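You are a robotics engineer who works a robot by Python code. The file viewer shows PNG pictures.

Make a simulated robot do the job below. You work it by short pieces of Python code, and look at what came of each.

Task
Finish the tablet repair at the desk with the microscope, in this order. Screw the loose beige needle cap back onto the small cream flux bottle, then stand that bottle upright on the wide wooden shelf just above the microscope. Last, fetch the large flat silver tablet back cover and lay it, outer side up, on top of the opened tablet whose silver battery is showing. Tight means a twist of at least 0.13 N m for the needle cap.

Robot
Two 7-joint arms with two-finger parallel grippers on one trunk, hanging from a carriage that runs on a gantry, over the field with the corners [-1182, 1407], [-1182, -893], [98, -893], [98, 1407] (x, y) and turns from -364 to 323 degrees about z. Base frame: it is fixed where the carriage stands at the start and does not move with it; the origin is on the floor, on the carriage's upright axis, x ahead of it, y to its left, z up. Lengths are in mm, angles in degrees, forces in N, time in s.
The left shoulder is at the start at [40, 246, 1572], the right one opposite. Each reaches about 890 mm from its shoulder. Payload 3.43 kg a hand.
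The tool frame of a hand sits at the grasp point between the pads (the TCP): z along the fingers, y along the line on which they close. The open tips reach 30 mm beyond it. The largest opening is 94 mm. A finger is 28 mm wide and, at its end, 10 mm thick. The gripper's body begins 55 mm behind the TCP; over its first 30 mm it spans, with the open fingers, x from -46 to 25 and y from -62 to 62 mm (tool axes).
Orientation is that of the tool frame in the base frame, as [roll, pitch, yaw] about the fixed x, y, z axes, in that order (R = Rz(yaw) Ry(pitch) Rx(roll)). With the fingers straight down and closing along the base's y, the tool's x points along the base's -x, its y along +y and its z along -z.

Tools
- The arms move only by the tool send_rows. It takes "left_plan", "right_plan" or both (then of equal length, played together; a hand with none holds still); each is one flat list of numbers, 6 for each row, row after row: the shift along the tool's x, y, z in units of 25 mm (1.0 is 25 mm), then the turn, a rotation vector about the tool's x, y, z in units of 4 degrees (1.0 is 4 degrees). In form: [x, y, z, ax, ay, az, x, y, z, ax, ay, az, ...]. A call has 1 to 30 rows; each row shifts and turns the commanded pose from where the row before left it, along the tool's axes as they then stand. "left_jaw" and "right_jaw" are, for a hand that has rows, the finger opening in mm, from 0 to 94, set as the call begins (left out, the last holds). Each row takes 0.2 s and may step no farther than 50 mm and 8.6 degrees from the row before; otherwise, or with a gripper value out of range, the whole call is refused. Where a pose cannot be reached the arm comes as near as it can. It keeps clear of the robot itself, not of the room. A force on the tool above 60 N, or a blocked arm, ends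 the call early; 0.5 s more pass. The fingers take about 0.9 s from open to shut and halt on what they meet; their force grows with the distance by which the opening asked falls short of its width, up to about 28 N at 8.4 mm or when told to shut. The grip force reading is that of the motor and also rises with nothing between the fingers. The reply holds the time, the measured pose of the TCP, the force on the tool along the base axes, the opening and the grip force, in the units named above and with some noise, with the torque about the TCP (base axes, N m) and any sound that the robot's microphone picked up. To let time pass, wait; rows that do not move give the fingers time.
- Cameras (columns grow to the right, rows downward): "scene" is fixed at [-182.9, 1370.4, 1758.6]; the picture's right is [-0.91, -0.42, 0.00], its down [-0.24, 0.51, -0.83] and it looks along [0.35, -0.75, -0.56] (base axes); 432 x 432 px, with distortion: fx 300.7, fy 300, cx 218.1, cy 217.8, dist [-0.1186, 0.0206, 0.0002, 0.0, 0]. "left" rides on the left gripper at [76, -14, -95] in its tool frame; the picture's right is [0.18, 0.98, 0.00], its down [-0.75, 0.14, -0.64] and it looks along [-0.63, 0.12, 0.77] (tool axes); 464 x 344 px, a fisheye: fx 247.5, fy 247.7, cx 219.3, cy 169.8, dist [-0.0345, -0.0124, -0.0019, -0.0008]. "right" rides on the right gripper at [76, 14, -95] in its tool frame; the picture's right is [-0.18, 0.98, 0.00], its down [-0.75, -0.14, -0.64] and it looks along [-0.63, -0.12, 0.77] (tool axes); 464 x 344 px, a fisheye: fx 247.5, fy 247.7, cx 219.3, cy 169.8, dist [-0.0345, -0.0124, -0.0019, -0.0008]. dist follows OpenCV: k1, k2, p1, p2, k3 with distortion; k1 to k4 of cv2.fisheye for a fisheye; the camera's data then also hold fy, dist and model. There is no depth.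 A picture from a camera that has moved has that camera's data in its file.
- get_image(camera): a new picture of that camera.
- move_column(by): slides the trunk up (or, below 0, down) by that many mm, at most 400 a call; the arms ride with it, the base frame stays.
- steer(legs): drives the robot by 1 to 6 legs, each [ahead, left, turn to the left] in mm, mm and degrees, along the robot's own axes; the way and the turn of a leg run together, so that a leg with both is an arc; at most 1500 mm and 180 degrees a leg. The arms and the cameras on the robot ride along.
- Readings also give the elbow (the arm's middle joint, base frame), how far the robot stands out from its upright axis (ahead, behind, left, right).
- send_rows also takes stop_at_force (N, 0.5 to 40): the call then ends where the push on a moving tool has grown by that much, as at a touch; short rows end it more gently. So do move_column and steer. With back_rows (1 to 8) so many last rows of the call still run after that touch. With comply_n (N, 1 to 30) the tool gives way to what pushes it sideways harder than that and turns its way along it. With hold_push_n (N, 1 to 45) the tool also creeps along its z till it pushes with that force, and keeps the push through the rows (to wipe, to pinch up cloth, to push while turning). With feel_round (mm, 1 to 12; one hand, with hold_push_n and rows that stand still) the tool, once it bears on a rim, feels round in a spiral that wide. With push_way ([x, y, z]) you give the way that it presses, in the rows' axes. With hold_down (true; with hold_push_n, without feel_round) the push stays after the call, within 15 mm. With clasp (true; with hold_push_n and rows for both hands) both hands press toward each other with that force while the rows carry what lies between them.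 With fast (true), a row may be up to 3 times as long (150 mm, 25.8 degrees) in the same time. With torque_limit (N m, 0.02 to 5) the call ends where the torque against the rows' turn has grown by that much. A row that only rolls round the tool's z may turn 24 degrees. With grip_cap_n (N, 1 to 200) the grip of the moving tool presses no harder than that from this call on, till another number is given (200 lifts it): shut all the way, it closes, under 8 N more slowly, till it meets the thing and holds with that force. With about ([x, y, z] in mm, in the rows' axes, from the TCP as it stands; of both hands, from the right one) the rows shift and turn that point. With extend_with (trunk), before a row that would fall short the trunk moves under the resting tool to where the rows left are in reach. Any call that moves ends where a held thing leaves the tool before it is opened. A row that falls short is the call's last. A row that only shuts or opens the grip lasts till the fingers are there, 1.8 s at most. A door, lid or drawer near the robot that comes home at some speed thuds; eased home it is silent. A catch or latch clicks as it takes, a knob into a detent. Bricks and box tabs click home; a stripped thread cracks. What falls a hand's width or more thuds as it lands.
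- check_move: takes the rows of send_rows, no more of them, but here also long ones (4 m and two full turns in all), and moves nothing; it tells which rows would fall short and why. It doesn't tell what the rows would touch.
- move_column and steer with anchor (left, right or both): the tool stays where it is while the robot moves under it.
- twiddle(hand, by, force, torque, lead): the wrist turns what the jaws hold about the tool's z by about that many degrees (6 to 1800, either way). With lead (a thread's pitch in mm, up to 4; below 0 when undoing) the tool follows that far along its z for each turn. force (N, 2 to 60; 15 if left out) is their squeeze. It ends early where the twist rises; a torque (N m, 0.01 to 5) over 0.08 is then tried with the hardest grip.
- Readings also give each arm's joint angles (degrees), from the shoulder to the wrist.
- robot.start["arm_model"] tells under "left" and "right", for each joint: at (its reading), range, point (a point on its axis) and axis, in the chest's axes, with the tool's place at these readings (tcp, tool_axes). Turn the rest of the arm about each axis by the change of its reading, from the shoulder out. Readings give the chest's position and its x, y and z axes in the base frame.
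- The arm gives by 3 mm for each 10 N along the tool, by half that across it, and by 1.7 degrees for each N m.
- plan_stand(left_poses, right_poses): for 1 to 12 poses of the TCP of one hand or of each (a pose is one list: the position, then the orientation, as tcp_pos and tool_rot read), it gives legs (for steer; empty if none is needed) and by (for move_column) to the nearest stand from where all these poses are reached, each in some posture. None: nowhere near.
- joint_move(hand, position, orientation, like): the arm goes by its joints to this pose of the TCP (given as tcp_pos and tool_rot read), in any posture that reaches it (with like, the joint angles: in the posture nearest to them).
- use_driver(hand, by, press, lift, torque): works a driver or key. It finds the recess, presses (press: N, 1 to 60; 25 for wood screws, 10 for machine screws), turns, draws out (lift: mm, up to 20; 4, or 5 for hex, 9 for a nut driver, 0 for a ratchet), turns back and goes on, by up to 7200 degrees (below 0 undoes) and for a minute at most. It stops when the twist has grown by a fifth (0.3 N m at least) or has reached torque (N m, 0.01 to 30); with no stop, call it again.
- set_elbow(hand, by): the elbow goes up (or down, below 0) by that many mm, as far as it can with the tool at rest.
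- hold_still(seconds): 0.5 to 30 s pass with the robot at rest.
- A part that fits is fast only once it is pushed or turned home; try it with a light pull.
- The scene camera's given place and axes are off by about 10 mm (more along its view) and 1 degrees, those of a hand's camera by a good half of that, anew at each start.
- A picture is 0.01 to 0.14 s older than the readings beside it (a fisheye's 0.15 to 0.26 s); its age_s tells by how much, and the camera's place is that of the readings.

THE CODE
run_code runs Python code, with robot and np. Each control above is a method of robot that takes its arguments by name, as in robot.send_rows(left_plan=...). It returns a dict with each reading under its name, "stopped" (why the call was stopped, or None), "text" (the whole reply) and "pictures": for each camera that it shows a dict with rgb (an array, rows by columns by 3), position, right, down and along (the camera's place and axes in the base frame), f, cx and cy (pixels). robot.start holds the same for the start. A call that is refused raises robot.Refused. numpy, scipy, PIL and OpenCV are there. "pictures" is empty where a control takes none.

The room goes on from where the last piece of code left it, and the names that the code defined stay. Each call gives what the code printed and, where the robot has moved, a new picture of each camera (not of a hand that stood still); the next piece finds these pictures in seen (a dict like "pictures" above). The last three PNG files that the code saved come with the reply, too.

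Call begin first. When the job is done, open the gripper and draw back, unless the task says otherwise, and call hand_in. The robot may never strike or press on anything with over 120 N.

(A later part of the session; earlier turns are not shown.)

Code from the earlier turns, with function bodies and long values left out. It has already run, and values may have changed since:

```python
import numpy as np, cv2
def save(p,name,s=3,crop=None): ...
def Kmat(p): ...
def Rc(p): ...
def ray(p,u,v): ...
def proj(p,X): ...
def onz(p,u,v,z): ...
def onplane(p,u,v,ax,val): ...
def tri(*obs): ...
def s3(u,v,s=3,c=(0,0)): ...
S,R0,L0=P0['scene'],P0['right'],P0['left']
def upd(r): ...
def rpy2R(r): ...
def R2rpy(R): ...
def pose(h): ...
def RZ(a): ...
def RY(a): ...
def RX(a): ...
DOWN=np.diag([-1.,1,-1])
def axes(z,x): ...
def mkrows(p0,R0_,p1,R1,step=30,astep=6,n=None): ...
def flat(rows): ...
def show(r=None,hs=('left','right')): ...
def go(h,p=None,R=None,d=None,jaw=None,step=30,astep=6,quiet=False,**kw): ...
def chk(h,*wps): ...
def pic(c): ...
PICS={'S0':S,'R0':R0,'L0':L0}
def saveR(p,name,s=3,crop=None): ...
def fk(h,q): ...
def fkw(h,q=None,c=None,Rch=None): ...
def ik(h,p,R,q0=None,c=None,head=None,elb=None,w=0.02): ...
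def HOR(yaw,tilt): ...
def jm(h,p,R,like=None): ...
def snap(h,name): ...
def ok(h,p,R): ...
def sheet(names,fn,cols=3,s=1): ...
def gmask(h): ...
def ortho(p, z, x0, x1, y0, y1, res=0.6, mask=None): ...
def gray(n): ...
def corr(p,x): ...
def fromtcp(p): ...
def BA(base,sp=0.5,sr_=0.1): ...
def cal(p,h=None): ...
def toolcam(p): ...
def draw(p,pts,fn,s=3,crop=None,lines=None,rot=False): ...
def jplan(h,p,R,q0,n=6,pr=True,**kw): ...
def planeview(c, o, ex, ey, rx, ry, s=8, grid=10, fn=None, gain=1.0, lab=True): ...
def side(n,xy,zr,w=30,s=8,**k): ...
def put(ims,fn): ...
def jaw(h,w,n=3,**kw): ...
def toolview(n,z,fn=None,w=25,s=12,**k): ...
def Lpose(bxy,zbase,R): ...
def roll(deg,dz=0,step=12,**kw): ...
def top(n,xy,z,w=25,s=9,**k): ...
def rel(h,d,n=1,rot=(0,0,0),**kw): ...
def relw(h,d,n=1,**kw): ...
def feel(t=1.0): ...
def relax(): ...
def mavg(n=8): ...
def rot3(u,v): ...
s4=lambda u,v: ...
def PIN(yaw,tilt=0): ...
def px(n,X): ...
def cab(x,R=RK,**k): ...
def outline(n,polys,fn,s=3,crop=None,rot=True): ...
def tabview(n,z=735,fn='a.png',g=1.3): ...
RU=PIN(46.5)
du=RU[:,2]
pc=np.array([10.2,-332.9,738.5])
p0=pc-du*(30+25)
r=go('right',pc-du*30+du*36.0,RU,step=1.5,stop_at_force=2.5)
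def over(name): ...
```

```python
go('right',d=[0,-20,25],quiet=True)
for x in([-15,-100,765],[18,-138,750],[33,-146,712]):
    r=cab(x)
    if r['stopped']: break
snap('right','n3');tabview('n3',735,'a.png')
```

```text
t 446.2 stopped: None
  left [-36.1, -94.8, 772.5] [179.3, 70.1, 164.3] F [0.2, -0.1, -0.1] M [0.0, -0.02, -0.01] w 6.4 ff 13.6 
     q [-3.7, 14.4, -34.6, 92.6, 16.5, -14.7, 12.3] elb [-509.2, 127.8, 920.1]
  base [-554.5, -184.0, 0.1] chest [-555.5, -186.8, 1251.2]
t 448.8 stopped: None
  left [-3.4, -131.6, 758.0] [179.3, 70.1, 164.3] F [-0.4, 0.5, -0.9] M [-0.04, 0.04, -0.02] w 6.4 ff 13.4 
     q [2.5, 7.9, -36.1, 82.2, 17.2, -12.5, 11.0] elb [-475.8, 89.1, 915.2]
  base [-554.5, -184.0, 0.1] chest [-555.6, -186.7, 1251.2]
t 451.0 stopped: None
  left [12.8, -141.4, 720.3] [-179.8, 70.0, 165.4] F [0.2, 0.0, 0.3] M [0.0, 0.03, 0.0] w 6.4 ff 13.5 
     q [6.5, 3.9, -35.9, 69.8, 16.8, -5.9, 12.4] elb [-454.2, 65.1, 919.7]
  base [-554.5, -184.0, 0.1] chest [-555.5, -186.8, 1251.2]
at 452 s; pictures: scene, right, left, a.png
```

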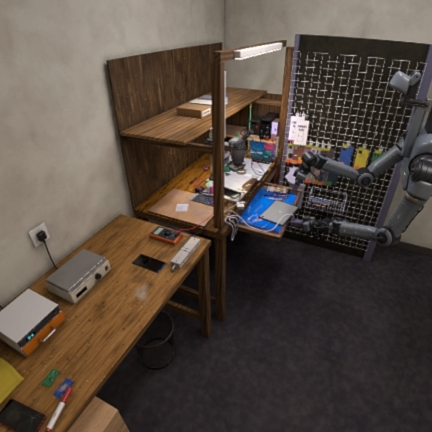

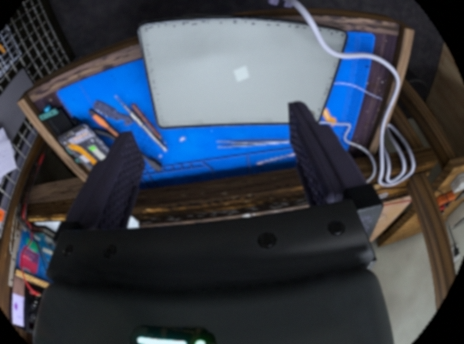

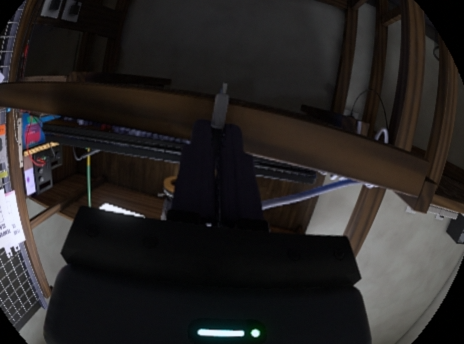

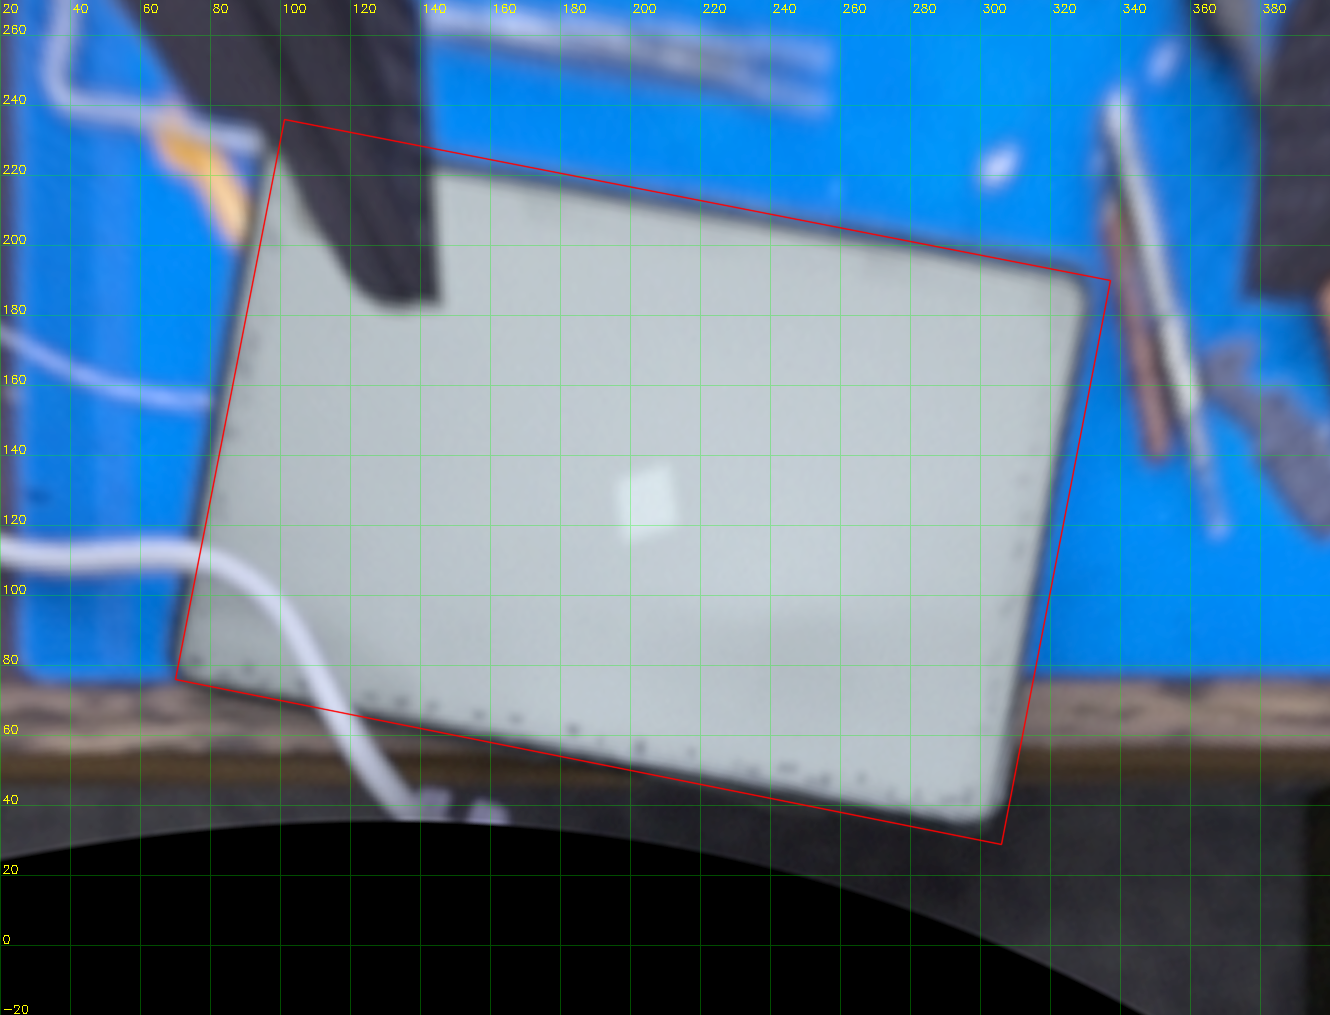

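```python
r=cab([42,-146,685]);r=cab([46,-146,668])
feel()
jaw('left',30,6,grip_cap_n=200)
rel('left',[0,0,-70],10,stop_at_force=2.5)
go('left',[-60,-70,775],RZ(-15)@RY(-45)@DOWN,jaw=94,step=15)
upd(robot.hold_still(seconds=3))
snap('right','n4');snap('left','k5');tabview('n4',735,'a.png')
save(PICS['k5']['rgb'][::-1,::-1],'b.png',3)
```

```text
t 453.1 stopped: None
  left [21.6, -142.1, 693.3] [-179.9, 70.0, 165.3] F [-1.0, 0.4, -0.5] M [0.02, 0.0, -0.01] w 6.4 ff 14.0 
     q [9.3, 1.8, -35.4, 60.8, 16.2, -0.5, 13.6] elb [-437.3, 55.3, 922.8]
  base [-554.5, -184.0, 0.1] chest [-555.6, -186.7, 1251.2]
t 454.3 stopped: None
  left [25.4, -138.3, 675.5] [-179.9, 70.0, 164.8] F [-0.2, -0.1, -0.5] M [0.0, -0.02, 0.0] w 6.4 ff 13.9 
     q [11.3, 0.6, -35.1, 54.7, 15.4, 3.3, 14.5] elb [-425.6, 46.2, 924.8]
  base [-554.5, -184.0, 0.1] chest [-555.8, -186.7, 1251.2]
R F [0.7, -0.3, -0.1] M [-0.02, -0.04, 0.01] | L F [0.2, 0.8, -1.4] M [0.0, -0.01, -0.01] z [58.8, -234.3, 915.9] [25.9, -138.5, 675.8]
t 457.1 stopped: None
  left [25.9, -138.5, 675.7] [-179.8, 70.0, 164.9] F [0.0, -0.6, 0.5] M [-0.01, 0.04, 0.02] w 30.5 ff 0.0 
     q [11.3, 0.6, -35.1, 54.7, 15.3, 3.3, 14.5] elb [-425.6, 46.2, 924.8]
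  base [-554.5, -184.0, 0.1] chest [-555.6, -186.7, 1251.2]
t 460.4 stopped: None
  left [-39.7, -122.2, 700.4] [-179.8, 70.0, 164.8] F [0.5, 0.0, 0.1] M [0.0, 0.02, 0.02] w 30.5 ff 0.0 
     q [-1.0, 7.6, -35.9, 75.4, 17.6, -3.0, 12.0] elb [-498.1, 88.8, 912.3]
  base [-554.5, -184.0, 0.1] chest [-555.6, -186.7, 1251.2]
t 462.2 stopped: None
  left [-60.8, -70.3, 772.0] [-179.8, 44.9, 165.3] F [0.8, 0.6, 0.2] M [0.01, -0.01, 0.0] w 94.0 ff 0.1 
     q [-3.3, 15.8, -27.9, 103.3, 1.9, -49.6, 17.7] elb [-508.2, 139.8, 921.1]
  base [-554.5, -184.0, 0.1] chest [-555.6, -186.8, 1251.6]
at 466 s; pictures: scene, left, a.png, b.png
```

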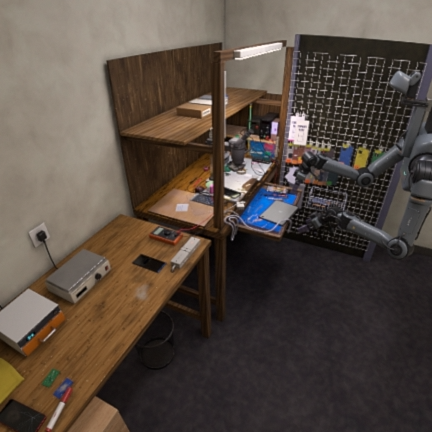

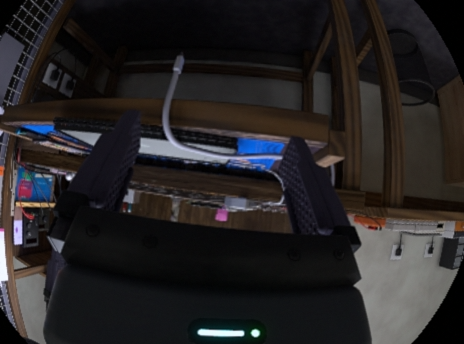

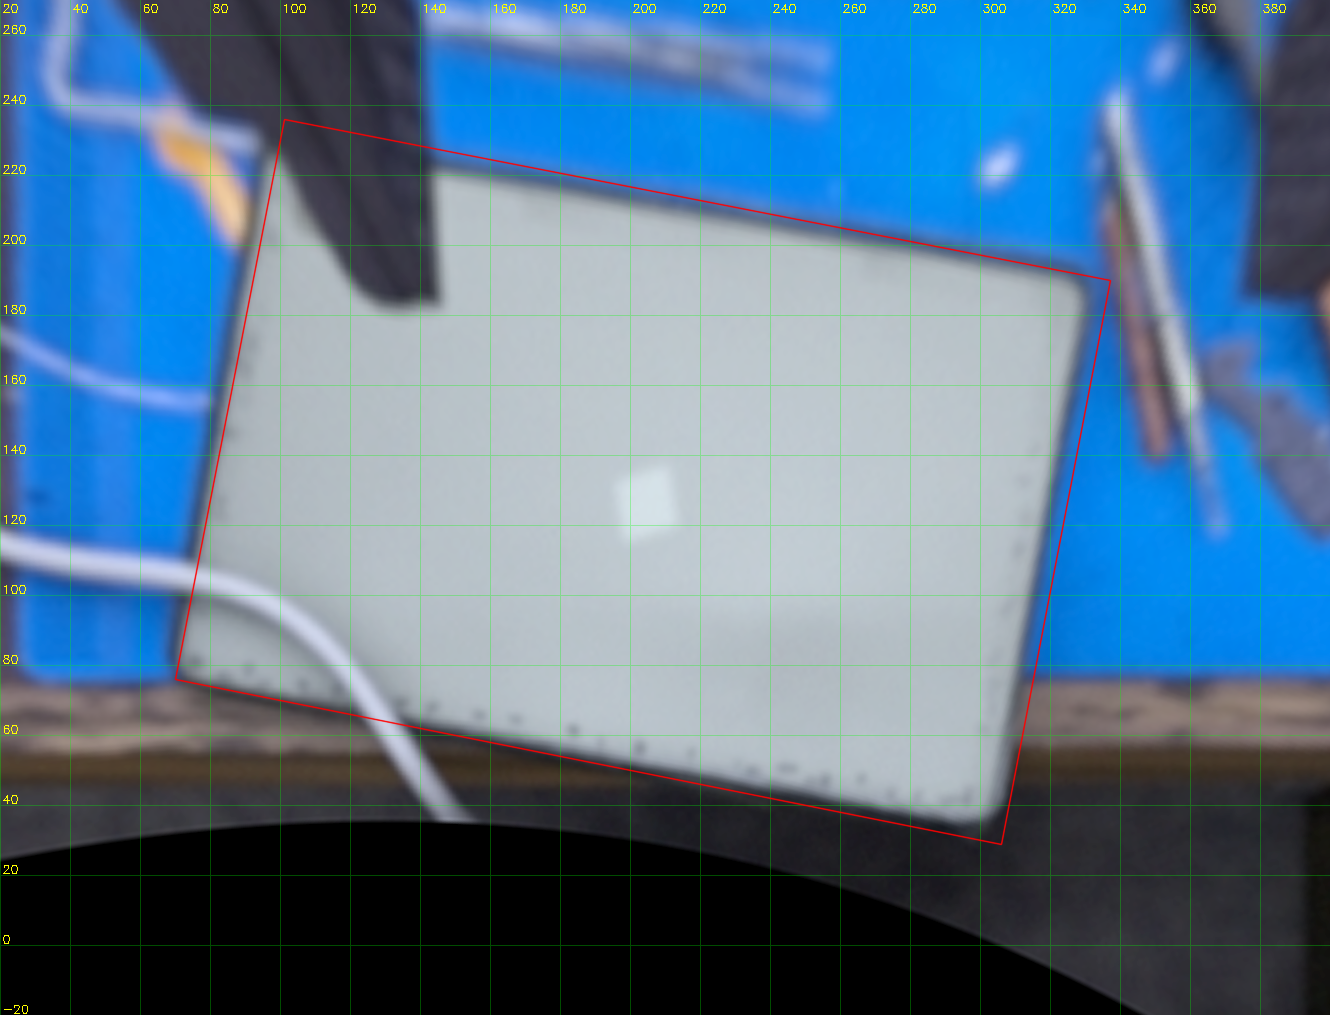

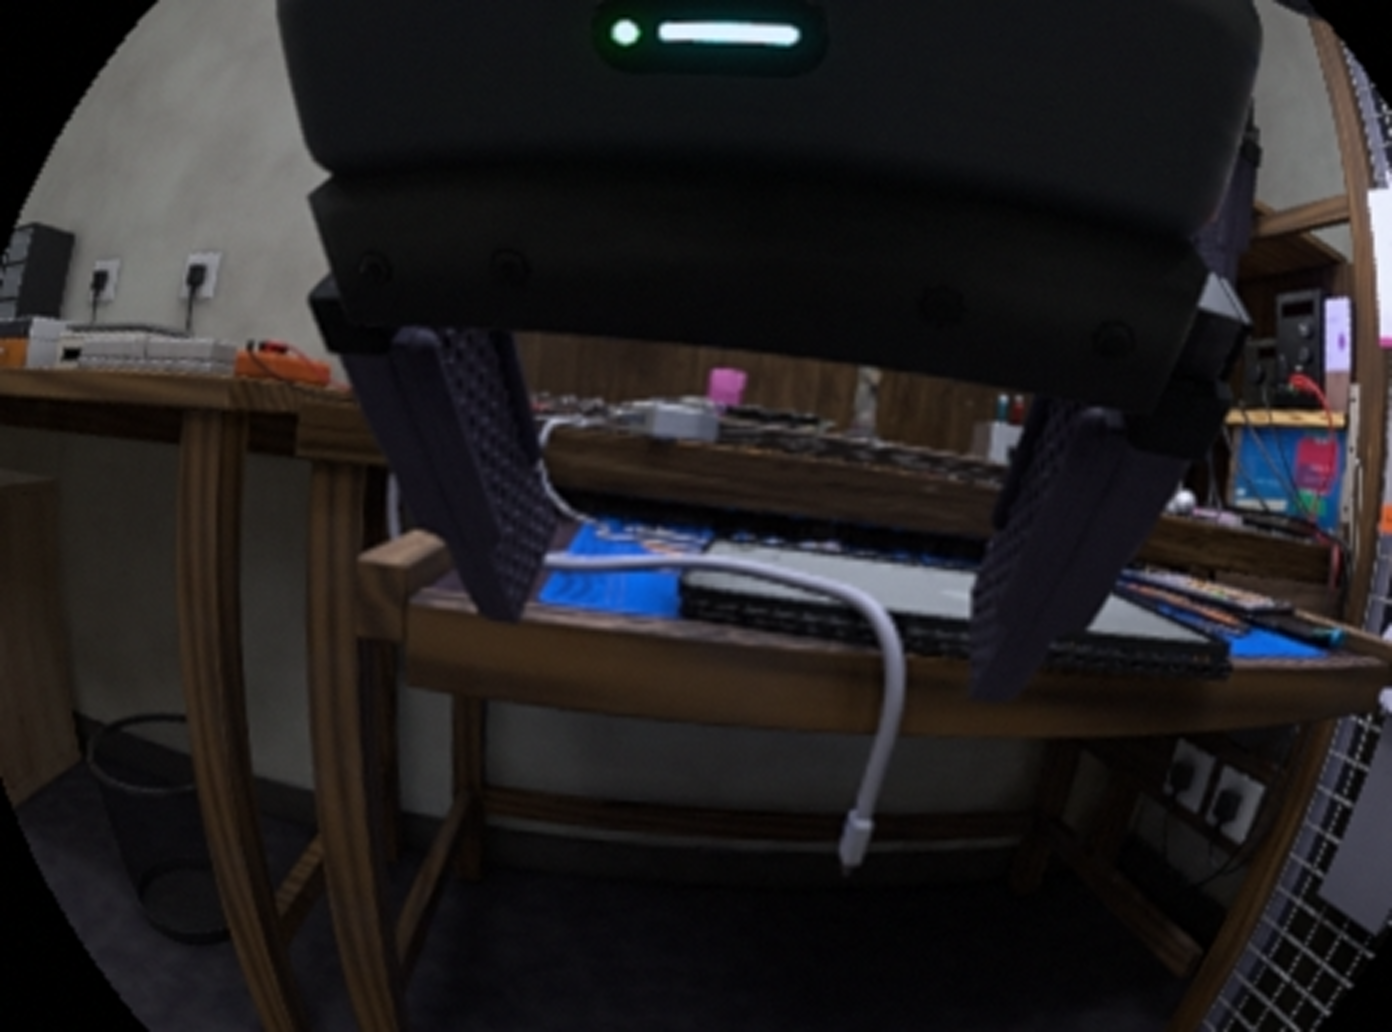

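```python
r=upd(robot.steer(legs=[[-60,120,0]]))
r=upd(robot.move_column(by=300));show(r)
p=[-60,60,1300];R=RZ(-22)@RY(-65)@DOWN
if ok('left',p,R): go('left',p,R)
snap('left','f0');sc=pic('scene')
side('f0',[572,-269],(1200,1450),150,4,grid=0,fn='a.png')
save(np.hstack([S['rgb'],sc['rgb']]),'b.png',2)
```

```text
t 472.0 stopped: None
  left [-118.0, 51.2, 1072.4] [-179.7, 44.9, 165.3] F [0.1, -0.8, 0.2] M [0.01, -0.02, -0.01] w 94.0 ff 0.1 
     q [-3.3, 15.8, -27.8, 103.6, 1.7, -49.9, 17.8] elb [-567.5, 259.4, 1219.6]
  right [-1.8, -113.0, 1215.9] [179.9, 15.3, -179.6] F [0.2, 0.0, 1.2] M [0.01, 0.0, -0.01] w 93.6 ff 0.0 
     q [34.5, -9.8, -13.5, 76.9, -29.3, -98.9, 44.7] elb [-362.9, -245.9, 1292.9]
  base [-618.9, -64.4, -0.3] chest [-616.7, -64.5, 1549.4]
t 473.9 stopped: None
  left [-61.1, 60.6, 1302.0] [-179.9, 65.1, 158.3] F [-0.1, 0.2, -0.2] M [0.04, 0.0, -0.01] w 94.0 ff 0.1 
     q [6.0, 14.7, -11.8, 121.0, -27.8, -52.6, 32.6] elb [-510.9, 263.3, 1229.3]
  base [-618.9, -64.4, -0.3] chest [-617.2, -65.1, 1551.2]
view dir [0.902, -0.432, 0.0] right [-0.432, -0.902, 0.0] cam [-185.6   93.6 1268.8]
at 474 s; pictures: scene, right, left, a.png, b.png
```

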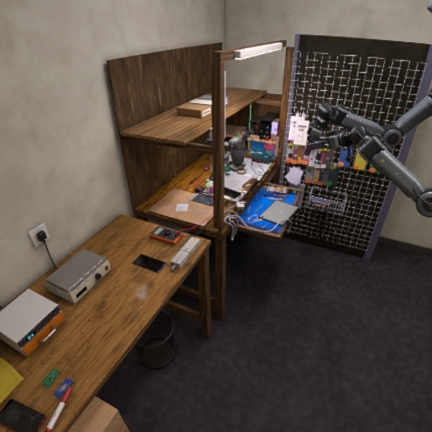

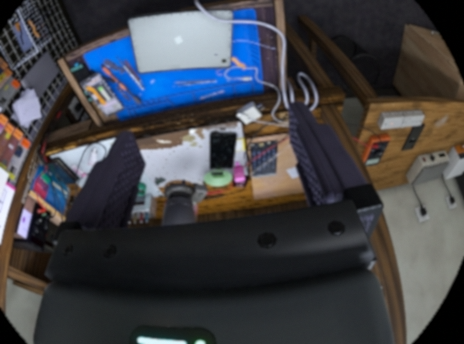

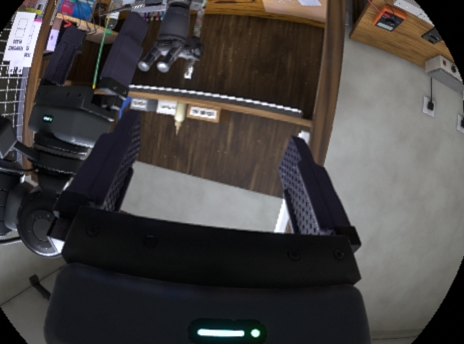

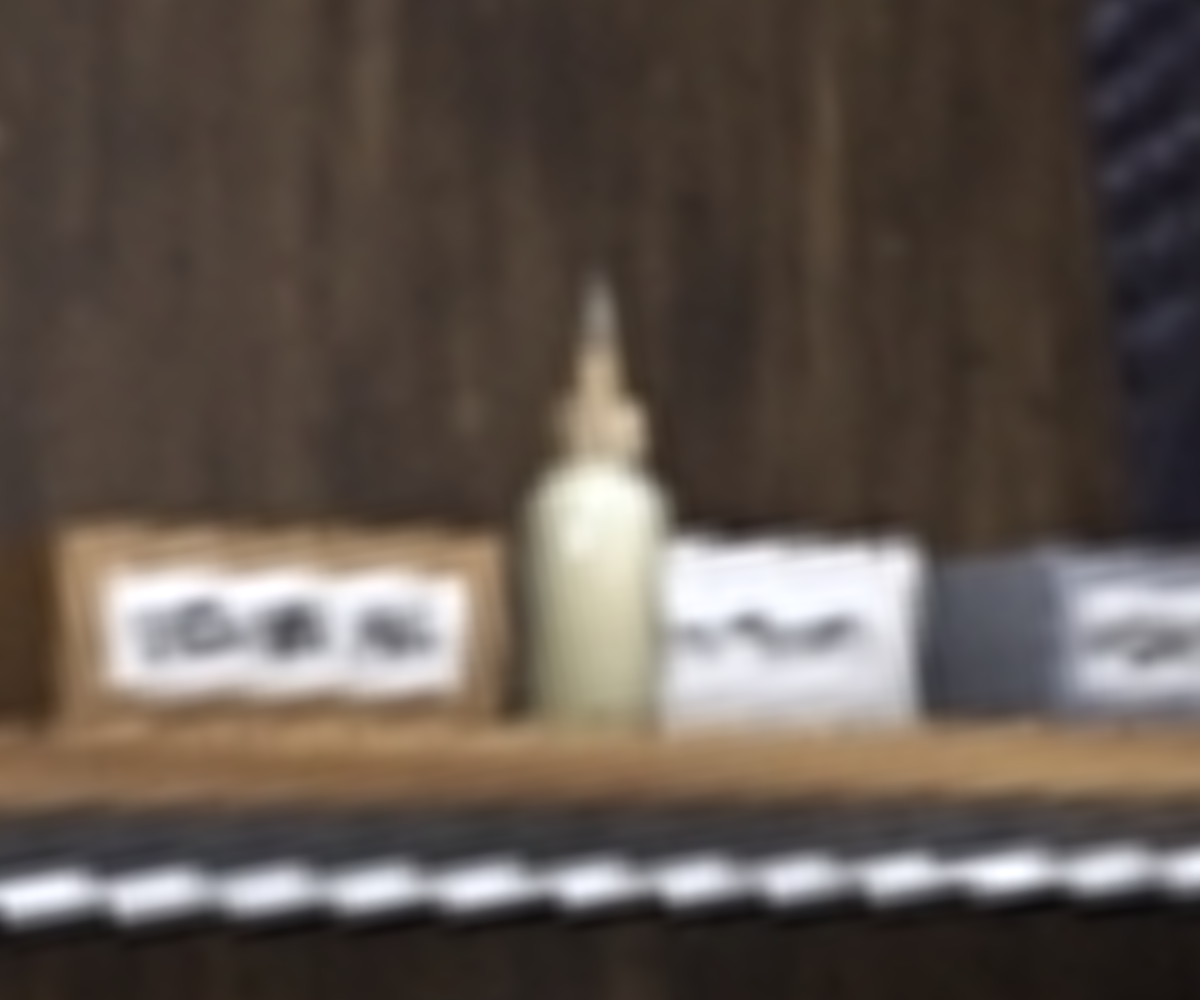

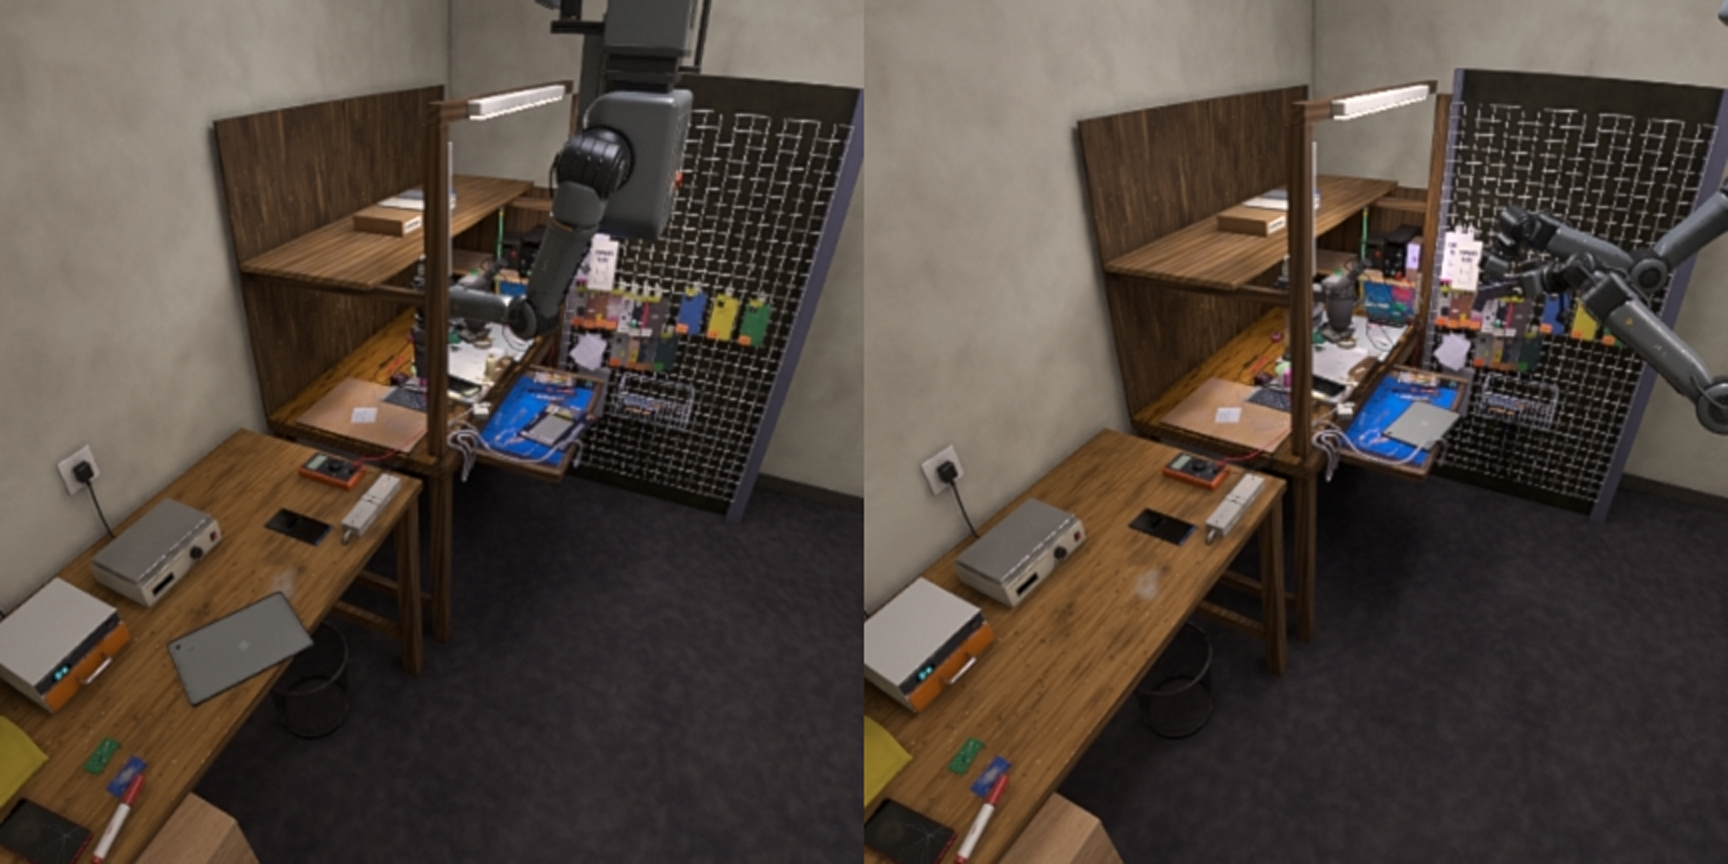

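Request:
hand_in()

```text
Handed in.
```

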